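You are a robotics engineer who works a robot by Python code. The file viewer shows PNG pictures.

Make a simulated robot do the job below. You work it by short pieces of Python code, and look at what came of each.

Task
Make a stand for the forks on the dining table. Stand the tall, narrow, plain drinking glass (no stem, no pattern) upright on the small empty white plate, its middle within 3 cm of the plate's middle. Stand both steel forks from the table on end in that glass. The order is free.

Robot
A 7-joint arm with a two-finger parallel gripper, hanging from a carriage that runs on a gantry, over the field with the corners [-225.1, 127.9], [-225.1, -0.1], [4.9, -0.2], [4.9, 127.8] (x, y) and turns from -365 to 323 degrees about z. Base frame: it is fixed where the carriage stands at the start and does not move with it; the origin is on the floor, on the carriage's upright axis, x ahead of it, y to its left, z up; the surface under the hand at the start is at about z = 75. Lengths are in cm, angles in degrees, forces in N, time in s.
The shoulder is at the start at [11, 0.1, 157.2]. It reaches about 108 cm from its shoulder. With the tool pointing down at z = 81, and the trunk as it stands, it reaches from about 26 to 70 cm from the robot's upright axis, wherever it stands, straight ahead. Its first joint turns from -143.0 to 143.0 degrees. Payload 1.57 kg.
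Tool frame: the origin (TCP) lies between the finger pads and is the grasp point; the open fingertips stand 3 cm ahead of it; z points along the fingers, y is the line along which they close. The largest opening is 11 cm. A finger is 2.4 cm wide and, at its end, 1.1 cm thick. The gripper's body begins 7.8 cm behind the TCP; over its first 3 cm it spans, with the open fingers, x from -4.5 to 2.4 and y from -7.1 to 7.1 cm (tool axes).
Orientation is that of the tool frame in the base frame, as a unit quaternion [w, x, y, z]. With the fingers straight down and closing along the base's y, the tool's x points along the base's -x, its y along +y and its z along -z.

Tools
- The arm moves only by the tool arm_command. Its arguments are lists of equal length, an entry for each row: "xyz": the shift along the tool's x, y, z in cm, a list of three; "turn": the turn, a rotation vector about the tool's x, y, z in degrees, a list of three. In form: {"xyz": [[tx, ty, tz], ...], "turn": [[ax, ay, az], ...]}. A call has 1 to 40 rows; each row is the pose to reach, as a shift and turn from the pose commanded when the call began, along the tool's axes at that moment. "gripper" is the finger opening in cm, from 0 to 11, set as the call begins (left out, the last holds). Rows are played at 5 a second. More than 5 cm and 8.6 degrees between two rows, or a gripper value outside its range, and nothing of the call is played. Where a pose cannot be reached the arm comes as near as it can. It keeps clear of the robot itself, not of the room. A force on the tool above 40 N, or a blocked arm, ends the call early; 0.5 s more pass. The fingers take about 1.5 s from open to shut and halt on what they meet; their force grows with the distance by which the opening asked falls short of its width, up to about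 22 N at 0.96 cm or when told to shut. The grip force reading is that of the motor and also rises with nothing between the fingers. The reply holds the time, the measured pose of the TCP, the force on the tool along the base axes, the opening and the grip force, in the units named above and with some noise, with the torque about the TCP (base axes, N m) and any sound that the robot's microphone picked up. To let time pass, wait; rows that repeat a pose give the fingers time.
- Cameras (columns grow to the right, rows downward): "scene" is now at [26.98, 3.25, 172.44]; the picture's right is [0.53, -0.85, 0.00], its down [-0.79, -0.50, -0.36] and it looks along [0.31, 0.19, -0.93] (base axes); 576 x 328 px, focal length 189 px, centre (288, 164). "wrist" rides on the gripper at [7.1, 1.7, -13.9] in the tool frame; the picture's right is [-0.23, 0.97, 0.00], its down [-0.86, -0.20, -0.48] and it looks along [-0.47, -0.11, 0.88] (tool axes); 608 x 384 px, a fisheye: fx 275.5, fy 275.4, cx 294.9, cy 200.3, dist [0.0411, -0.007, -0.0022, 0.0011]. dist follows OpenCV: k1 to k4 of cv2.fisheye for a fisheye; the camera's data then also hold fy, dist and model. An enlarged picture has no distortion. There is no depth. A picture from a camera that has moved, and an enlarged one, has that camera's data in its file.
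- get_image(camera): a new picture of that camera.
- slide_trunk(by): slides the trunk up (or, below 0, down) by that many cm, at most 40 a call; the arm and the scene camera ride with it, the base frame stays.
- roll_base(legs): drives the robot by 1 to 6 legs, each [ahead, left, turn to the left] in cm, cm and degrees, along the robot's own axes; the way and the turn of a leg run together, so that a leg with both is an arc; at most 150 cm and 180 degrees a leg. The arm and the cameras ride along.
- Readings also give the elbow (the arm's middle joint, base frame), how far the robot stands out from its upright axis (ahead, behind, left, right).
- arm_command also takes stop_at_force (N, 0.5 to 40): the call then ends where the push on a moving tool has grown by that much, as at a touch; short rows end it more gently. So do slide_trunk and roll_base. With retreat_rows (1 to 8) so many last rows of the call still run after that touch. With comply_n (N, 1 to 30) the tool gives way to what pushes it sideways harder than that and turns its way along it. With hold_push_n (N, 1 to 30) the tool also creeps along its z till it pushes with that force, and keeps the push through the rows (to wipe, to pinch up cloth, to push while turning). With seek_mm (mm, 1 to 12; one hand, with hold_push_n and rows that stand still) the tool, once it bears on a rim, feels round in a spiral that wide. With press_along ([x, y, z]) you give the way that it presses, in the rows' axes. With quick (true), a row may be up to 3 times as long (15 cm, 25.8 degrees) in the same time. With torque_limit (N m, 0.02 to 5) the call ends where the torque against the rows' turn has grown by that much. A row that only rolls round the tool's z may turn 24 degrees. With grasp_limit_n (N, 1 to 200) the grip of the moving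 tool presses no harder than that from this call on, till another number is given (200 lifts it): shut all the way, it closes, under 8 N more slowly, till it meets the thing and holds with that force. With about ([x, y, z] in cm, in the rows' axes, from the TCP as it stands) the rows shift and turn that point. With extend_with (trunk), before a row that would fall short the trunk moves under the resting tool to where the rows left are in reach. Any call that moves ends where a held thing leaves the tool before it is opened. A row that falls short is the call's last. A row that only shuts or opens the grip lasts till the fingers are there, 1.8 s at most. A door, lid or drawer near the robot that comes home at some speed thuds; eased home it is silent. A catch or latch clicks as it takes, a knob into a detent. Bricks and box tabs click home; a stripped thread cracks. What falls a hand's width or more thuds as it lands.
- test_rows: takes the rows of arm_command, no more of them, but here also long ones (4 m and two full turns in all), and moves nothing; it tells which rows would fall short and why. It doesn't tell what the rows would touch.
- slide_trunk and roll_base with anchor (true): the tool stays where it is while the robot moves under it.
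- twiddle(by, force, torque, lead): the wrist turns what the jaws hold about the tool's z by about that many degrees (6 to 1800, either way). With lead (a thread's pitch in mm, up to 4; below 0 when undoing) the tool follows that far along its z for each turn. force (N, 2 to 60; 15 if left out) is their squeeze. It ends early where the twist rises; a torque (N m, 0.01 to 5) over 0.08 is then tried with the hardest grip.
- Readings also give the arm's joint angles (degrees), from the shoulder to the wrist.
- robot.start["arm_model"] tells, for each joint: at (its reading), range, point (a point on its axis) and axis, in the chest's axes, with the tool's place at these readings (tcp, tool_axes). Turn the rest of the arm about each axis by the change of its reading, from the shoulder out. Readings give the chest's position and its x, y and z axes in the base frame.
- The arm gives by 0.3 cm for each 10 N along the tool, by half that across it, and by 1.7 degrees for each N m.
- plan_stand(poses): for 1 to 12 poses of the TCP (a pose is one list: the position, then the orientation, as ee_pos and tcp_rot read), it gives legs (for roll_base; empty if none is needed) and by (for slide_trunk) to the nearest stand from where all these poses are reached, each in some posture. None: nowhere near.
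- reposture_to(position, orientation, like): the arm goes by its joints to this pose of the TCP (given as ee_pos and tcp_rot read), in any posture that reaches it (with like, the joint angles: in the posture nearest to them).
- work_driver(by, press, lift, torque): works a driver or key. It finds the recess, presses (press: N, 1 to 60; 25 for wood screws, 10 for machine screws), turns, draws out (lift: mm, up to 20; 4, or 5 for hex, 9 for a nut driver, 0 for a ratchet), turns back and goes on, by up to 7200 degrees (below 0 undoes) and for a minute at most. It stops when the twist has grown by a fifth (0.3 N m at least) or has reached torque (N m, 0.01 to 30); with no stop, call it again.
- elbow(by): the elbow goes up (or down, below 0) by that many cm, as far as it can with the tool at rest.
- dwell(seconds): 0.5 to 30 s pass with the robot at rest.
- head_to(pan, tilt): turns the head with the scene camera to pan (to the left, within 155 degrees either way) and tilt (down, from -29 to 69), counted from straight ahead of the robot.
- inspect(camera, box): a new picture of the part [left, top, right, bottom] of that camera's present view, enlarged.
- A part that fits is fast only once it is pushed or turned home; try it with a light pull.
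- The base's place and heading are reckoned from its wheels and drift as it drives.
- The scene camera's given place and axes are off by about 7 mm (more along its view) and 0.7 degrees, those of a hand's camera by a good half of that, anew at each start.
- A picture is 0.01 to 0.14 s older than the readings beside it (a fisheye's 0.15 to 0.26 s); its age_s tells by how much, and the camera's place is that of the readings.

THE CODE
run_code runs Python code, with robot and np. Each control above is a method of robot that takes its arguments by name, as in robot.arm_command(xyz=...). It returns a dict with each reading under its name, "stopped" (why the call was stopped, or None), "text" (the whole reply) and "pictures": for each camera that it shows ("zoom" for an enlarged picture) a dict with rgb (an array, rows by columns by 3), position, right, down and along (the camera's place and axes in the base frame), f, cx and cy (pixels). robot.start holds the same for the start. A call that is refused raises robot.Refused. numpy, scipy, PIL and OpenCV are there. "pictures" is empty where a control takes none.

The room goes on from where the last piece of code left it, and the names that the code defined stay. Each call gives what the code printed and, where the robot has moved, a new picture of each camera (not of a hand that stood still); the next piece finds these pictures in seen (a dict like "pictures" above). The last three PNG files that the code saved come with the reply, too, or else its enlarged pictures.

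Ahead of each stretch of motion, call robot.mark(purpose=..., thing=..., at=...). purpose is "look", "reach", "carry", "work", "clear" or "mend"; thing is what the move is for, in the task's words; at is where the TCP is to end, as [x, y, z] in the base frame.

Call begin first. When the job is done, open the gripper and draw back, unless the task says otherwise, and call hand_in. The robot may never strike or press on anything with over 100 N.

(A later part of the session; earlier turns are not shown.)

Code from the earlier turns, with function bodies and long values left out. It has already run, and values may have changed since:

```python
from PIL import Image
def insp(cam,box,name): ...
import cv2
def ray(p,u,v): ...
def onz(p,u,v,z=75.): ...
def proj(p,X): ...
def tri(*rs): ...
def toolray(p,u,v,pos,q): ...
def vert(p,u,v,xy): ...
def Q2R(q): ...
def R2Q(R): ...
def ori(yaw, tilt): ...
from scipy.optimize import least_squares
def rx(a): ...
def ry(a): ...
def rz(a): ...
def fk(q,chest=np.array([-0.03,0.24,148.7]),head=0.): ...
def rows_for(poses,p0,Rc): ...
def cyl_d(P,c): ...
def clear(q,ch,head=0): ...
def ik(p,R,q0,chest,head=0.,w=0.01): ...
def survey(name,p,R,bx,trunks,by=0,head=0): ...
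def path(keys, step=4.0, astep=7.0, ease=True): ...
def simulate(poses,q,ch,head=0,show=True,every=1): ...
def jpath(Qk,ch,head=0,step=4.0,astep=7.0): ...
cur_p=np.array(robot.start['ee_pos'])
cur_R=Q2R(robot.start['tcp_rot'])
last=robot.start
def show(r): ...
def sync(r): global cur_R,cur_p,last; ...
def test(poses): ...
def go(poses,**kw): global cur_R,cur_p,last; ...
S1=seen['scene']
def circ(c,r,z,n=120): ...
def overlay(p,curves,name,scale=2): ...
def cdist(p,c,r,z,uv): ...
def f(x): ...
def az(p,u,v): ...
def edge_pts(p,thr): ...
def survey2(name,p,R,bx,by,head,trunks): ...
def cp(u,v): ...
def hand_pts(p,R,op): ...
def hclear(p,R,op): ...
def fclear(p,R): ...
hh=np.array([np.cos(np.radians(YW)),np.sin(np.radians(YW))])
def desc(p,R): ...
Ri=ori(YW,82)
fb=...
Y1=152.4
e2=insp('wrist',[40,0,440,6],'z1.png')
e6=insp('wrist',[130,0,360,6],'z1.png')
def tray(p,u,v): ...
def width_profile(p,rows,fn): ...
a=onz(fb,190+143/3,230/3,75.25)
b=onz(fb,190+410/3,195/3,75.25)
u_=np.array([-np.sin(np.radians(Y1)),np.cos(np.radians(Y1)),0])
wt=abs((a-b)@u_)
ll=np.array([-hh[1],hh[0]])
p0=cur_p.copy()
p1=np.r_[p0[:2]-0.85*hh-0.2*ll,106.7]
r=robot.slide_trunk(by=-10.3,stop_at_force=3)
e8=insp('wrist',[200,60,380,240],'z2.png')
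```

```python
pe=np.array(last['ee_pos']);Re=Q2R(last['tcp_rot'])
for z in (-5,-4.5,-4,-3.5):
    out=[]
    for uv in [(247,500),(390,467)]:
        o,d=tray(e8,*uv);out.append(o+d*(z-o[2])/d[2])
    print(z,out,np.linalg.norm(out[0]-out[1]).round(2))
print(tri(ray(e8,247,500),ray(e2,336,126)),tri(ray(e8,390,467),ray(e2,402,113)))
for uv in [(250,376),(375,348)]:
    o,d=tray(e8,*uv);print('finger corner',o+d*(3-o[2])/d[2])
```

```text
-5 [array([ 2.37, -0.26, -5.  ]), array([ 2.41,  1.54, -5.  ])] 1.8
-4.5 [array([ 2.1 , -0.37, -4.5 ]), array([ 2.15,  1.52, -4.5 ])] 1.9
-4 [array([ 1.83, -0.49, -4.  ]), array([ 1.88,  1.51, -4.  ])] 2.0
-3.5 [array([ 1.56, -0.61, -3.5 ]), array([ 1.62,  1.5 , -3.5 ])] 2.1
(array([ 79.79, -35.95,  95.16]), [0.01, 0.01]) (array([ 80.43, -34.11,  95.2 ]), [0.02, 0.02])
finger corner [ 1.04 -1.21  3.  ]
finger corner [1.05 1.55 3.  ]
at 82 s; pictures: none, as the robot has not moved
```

```python
p0=cur_p.copy()
P14=[(np.r_[p0[:2]+a*ll,p0[2]-b],Ri) for a,b in [(0.3,0.2),(0.45,0.5),(0.45,0.85),(0.45,1.2),(0.45,1.5),(0.45,1.8)]]
if test(P14):
    robot.mark(purpose='carry',thing='steel fork (at the table end)',at=P14[-1][0].tolist())
    r=go(P14,stop_at_force=2)
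    e7=insp('wrist',[60,0,460,160],'z1.png')
    e8=insp('wrist',[200,60,380,240],'z2.png')
```

```text
every row is in reach
{'t': 83.8, 'stopped': "stopped in row 6: the force on the tool changed by as much as was asked; the commanded pose now lies on the row's line, as far along as the tool got", 'ee_pos': [84.54, -36.2, 95.54], 'force': [-0.7, -0.3, 0.4], 'ft_torque': [-0.02, 0.02, 0.0], 'opening': 2.41, 'grasp_force': 21.6, 'joint angles': [42.4, 15.9, -4.7, 4.9, 114.1, -8.1, -126.4], 'elbow': [40.7, -20.43, 107.07], 'chest position': [-0.03, -0.0, 142.27], 'robot x, y, heading': [-0.09, -0.21, -0.2]} [ 84.5 -36.2  95.5] tilt 82 yaw -12
["joints allow a turn about the tool's z of: [340.0, -40.0]", "stopped in row 6: the force on the tool changed by as much as was asked; the commanded pose now lies on the row's line, as far along as the tool got"]
z1.png (608, 608, 3) {'position': array([ 70.49, -31.58,  90.44]), 'right': array([0.23, 0.95, 0.23]), 'down': array([-0.38, -0.13,  0.92]), 'along': array([ 0.89, -0.3 ,  0.33]), 'f': 269.7, 'cx': 384.5, 'cy': 487.8, 'age_s': 0.206}
z2.png (608, 608, 3) {'position': array([ 70.49, -31.58,  90.44]), 'right': array([0.23, 0.95, 0.23]), 'down': array([-0.38, -0.13,  0.92]), 'along': array([ 0.89, -0.3 ,  0.33]), 'f': 828.1, 'cx': 321.5, 'cy': 479.5, 'age_s': 0.206}
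at 84 s; pictures: scene, wrist, z1.png, z2.png
```

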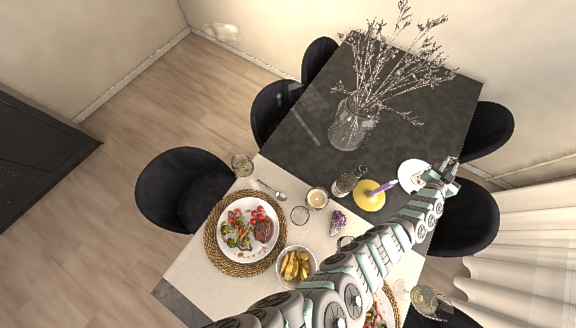

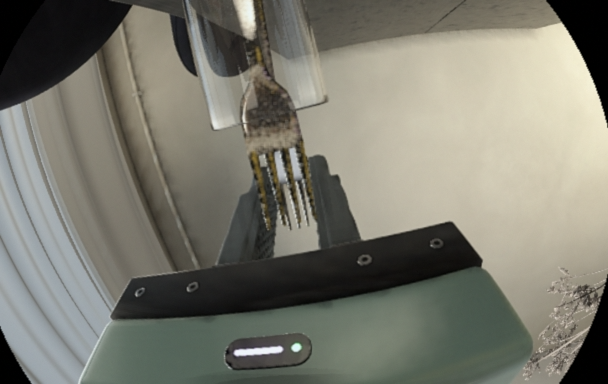

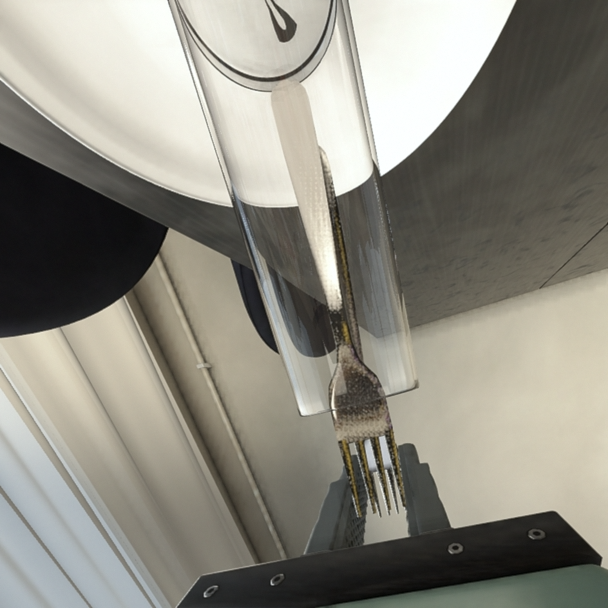

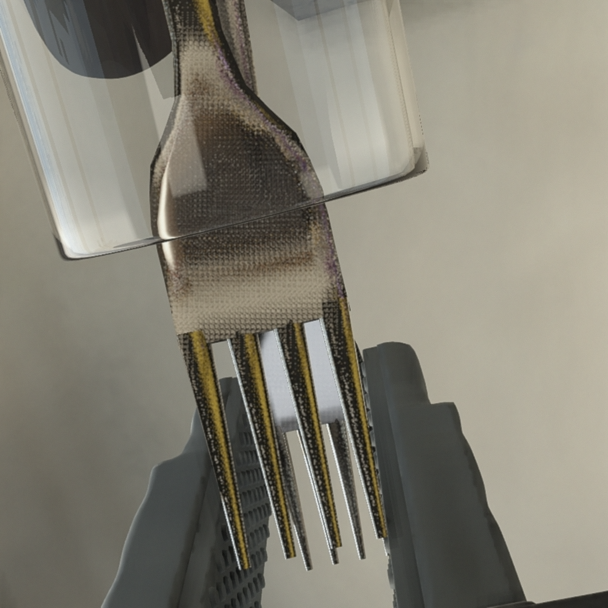

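```python
robot.mark(purpose='clear',thing='steel fork (at the table end)',at=[78,-35,108])
r=go([(cur_p,cur_R)]*4,gripper=7,grasp_limit_n=200)
e7=insp('wrist',[60,0,460,160],'z1.png')
e8=insp('wrist',[190,60,390,250],'z2.png')
```

```text
{'t': 85.5, 'stopped': None, 'ee_pos': [84.51, -36.2, 95.53], 'force': [-0.3, 0.3, -0.2], 'ft_torque': [-0.04, 0.01, 0.02], 'opening': 7.03, 'grasp_force': 0.0, 'joint angles': [42.3, 15.8, -4.7, 5.0, 114.1, -8.1, -126.3], 'elbow': [40.54, -20.47, 106.98], 'chest position': [-0.02, -0.0, 142.27], 'robot x, y, heading': [-0.09, -0.21, -0.2]} [ 84.5 -36.2  95.5] tilt 82 yaw -12
['mean force: [0.16, -0.13, 0.12]', "joints allow a turn about the tool's z of: [340.0, -40.0]"]
dev [-0.03  0.   -0.01] [0. 0. 0.]
z1.png (608, 608, 3) {'position': array([ 70.46, -31.58,  90.42]), 'right': array([0.23, 0.95, 0.23]), 'down': array([-0.38, -0.13,  0.92]), 'along': array([ 0.89, -0.3 ,  0.33]), 'f': 269.7, 'cx': 384.5, 'cy': 487.8, 'age_s': 0.189}
z2.png (608, 608, 3) {'position': array([ 70.46, -31.58,  90.42]), 'right': array([0.23, 0.95, 0.23]), 'down': array([-0.38, -0.13,  0.92]), 'along': array([ 0.89, -0.3 ,  0.33]), 'f': 738.9, 'cx': 320.1, 'cy': 447.7, 'age_s': 0.189}
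at 86 s; pictures: scene, wrist, z1.png, z2.png
```

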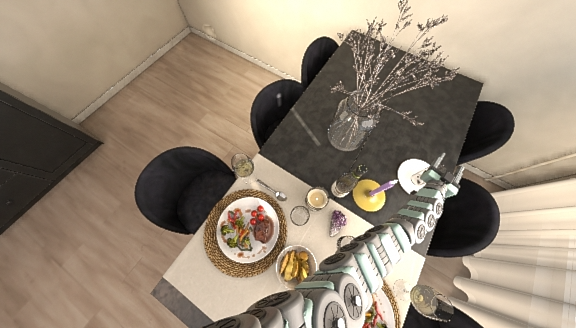

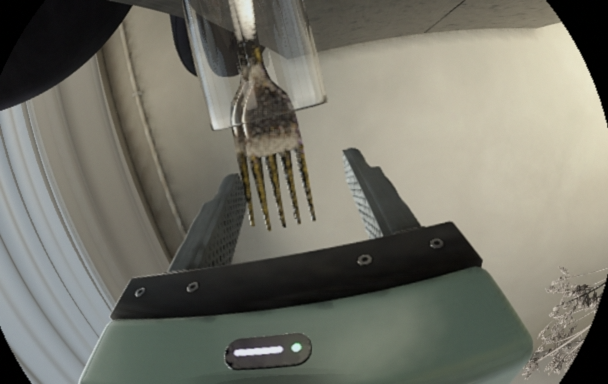

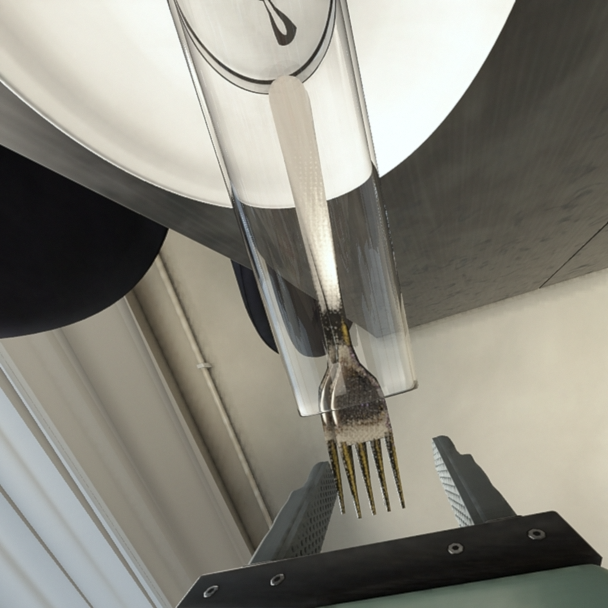

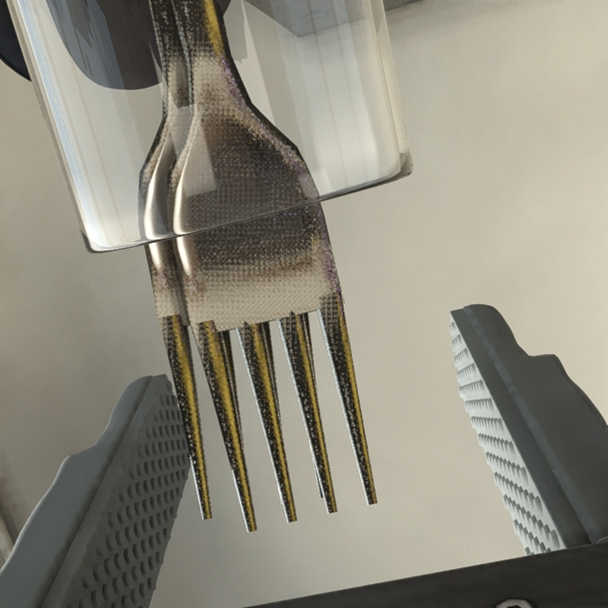

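```python
ch=np.array([0,0.1,last['chest position'][2]])
P15,V=path([[*cur_p,-12,82],[84.2,-36.2,100,-12,81],[79,-37,106,-10,73],[68,-39,110,-8,55]],step=3.5)
print([hclear(p,R,7) for p,R in P15[2:]])
q=simulate(P15,np.array(last['joint angles']),ch,every=3)
if test(P15):
    robot.mark(purpose='clear',thing='steel fork (at the table end)',at=P15[-1][0].tolist())
    r=go(P15)
    w9=insp('wrist',[150,0,430,110],'z1.png')
    s9=insp('scene',[375,145,471,205],'z2.png')
```

```text
[('glass', 3.5), ('glass', 5.7), ('glass', 7.4), ('glass', 8.8), ('glass', 10.3), ('glass', 11.9), ('glass', 13.3), ('glass', 13.9)]
0 [ 84.5 -36.2  96.6] [  35.   15.   -0.    6.  112.   -8. -118.] err 0.0 elb [ 41. -20. 107.] candle 5.0
3 [ 81.6 -36.6 104. ] [ 36.  12.   0.  16.  48. -12. -48.] err 0.0 elb [ 38. -20. 107.] candle 8.0
6 [ 74.  -37.9 108.6] [ 44.  11.   0.  23.  34. -23. -30.] err 0.0 elb [ 34. -22. 110.] candle 15.2
9 [ 68. -39. 110.] [ 49.  11.   0.  26.  33. -30. -26.] err 0.0 elb [ 33. -25. 112.] w2 17.3
every row is in reach
{'t': 88.1, 'stopped': None, 'ee_pos': [68.07, -39.09, 109.99], 'force': [0.6, -0.4, -0.2], 'ft_torque': [-0.01, -0.01, 0.0], 'opening': 7.03, 'grasp_force': 0.1, 'joint angles': [53.5, 11.0, -7.0, 26.3, 22.0, -31.5, -31.5], 'elbow': [34.32, -22.73, 112.67], 'chest position': [-0.02, -0.0, 142.27], 'robot x, y, heading': [-0.09, -0.21, -0.2]} [ 68.1 -39.1 110. ] tilt 55 yaw -8
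["joints allow a turn about the tool's z of: [230.0, -150.0]"]
dev [ 0.07 -0.09 -0.01] [-0.02  0.07 -0.16]
z1.png (608, 608, 3) {'position': array([ 53.02, -35.3 , 112.11]), 'right': array([0.27, 0.94, 0.19]), 'down': array([ 0.07, -0.21,  0.97]), 'along': array([ 0.96, -0.25, -0.12]), 'f': 452.5, 'cx': 316.9, 'cy': 599.6, 'age_s': 0.186}
z2.png (328, 576, 3) {'position': array([ 26.98,   3.25, 166.01]), 'right': array([ 0.53, -0.85,  0.  ]), 'down': array([-0.79, -0.5 , -0.36]), 'along': array([ 0.31,  0.19, -0.93]), 'f': 1035.5, 'cx': -450.0, 'cy': 103.9, 'age_s': 0.135}
at 88 s; pictures: scene, wrist, z1.png, z2.png
```

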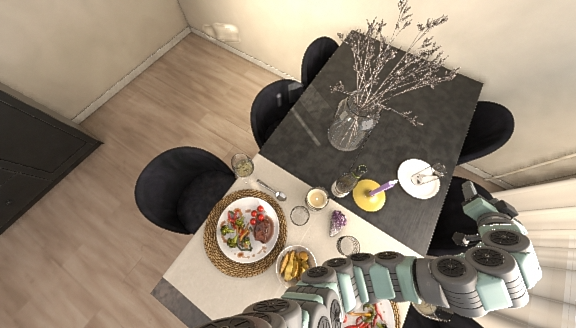

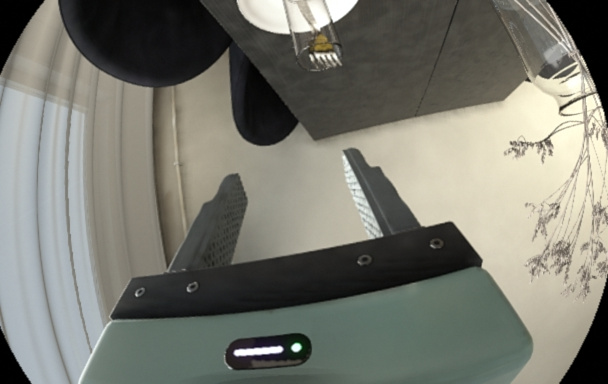

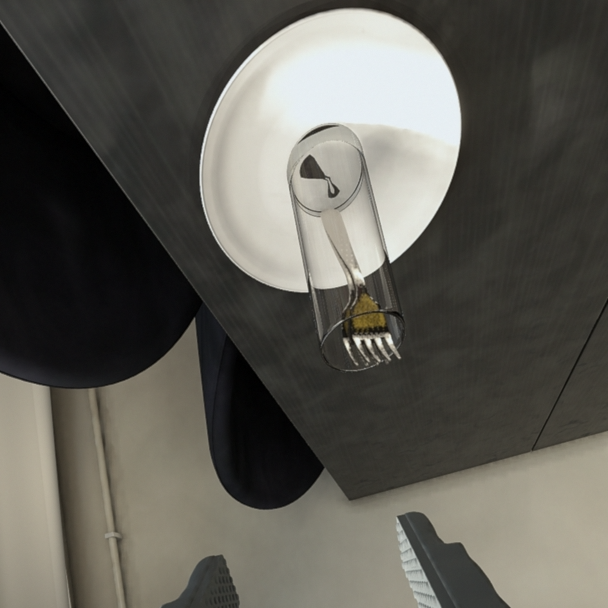

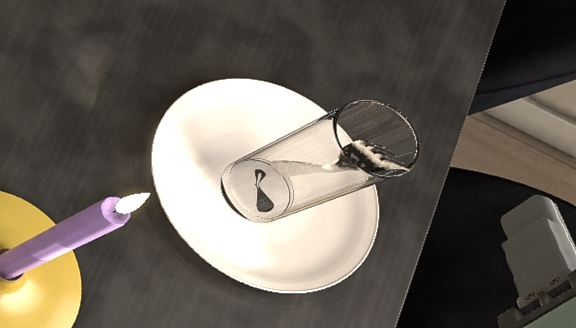

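```python
pl=[(152,160),(170,108),(205,84),(240,78),(290,92),(379,205),(370,252),(340,283),(295,293),(235,275),(180,225)]
sp=least_squares(lambda x:cdist(s9,x[:2],x[2],77.2,pl),[84,-36.4,9.8],diff_step=1e-3).x
rm=[(333,130),(342,107),(365,99),(398,110),(418,148),(408,170),(385,177),(350,163)]
sg=least_squares(lambda x:cdist(s9,x[:2],x[2],90.6,rm),[84,-36.4,3.2],diff_step=1e-3).x
print('scene: plate',sp,'glass',sg,'offset',np.linalg.norm(sp[:2]-sg[:2]))
pl=[(199,185),(212,110),(260,42),(350,8),(425,35),(462,120),(445,200),(410,248),(290,290),(230,258)]
wp=least_squares(lambda x:cdist(w9,x[:2],x[2],77.2,pl),[84,-36.4,9.8],diff_step=1e-3).x
rm=[(321,348),(335,322),(370,311),(398,314),(406,330),(390,360),(355,372),(330,365)]
wg=least_squares(lambda x:cdist(w9,x[:2],x[2],90.6,rm),[84,-36.4,3.2],diff_step=1e-3).x
print('wrist: plate',wp,'glass',wg,'offset',np.linalg.norm(wp[:2]-wg[:2]))
Se=robot.get_image(camera='scene')['pictures']['scene']
for n,p in [('start',S1),('end',Se)]: print(n,p['position'])
for n,a,b in [('bottle',(339,190),(342,185)),('candle foot',(365,197),(369,194)),('vase',(343,140),(347,133)),('wine L',(246,180),(244,176))]:
    print(n,onz(S1,*a).round(0),onz(Se,*b).round(0))
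f9=insp('scene',[200,120,460,320],'z1.png')
f10=insp('wrist',[290,20,355,85],'z2.png')
```

```text
scene: plate [ 84.01 -36.53   9.87] glass [ 83.34 -36.55   3.18] offset 0.6741593124996933
wrist: plate [ 84.67 -36.3    9.86] glass [ 84.22 -36.34   3.18] offset 0.4491590136994168
start [ 26.98   3.25 172.56]
end [ 26.98   3.25 166.01]
bottle [61. -7. 75.] [62. -6. 75.]
candle foot [ 65. -20.  75.] [ 65. -20.  75.]
vase [89.  4. 75.] [90.  4. 75.]
wine L [39. 38. 75.] [40. 37. 75.]
z1.png (328, 576, 3) {'position': array([ 26.98,   3.25, 166.01]), 'right': array([ 0.53, -0.85,  0.  ]), 'down': array([-0.79, -0.5 , -0.36]), 'along': array([ 0.31,  0.19, -0.93]), 'f': 310.7, 'cx': 219.1, 'cy': 72.2, 'age_s': 0.135}
z2.png (608, 608, 3) {'position': array([ 53.02, -35.3 , 112.11]), 'right': array([0.27, 0.94, 0.19]), 'down': array([ 0.07, -0.21,  0.97]), 'along': array([ 0.96, -0.25, -0.12]), 'f': 1882.1, 'cx': 83.2, 'cy': 1439.0, 'age_s': 0.186}
at 88 s; pictures: z1.png, z2.png
```

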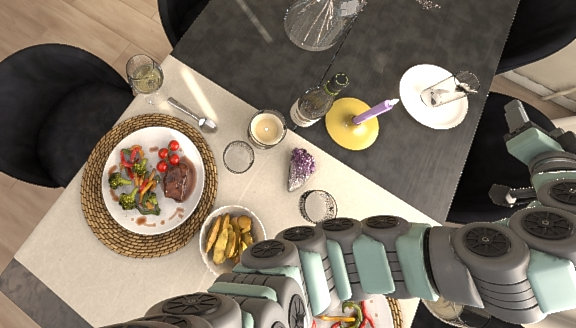

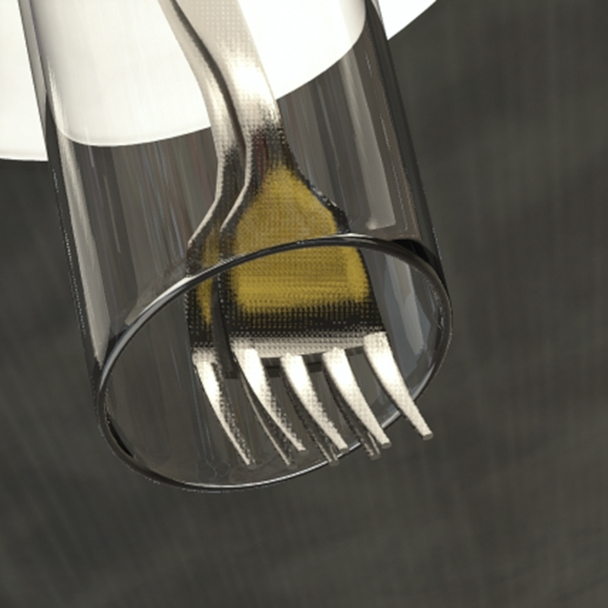

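Request:
hand_in()

```text
Handed in.
```

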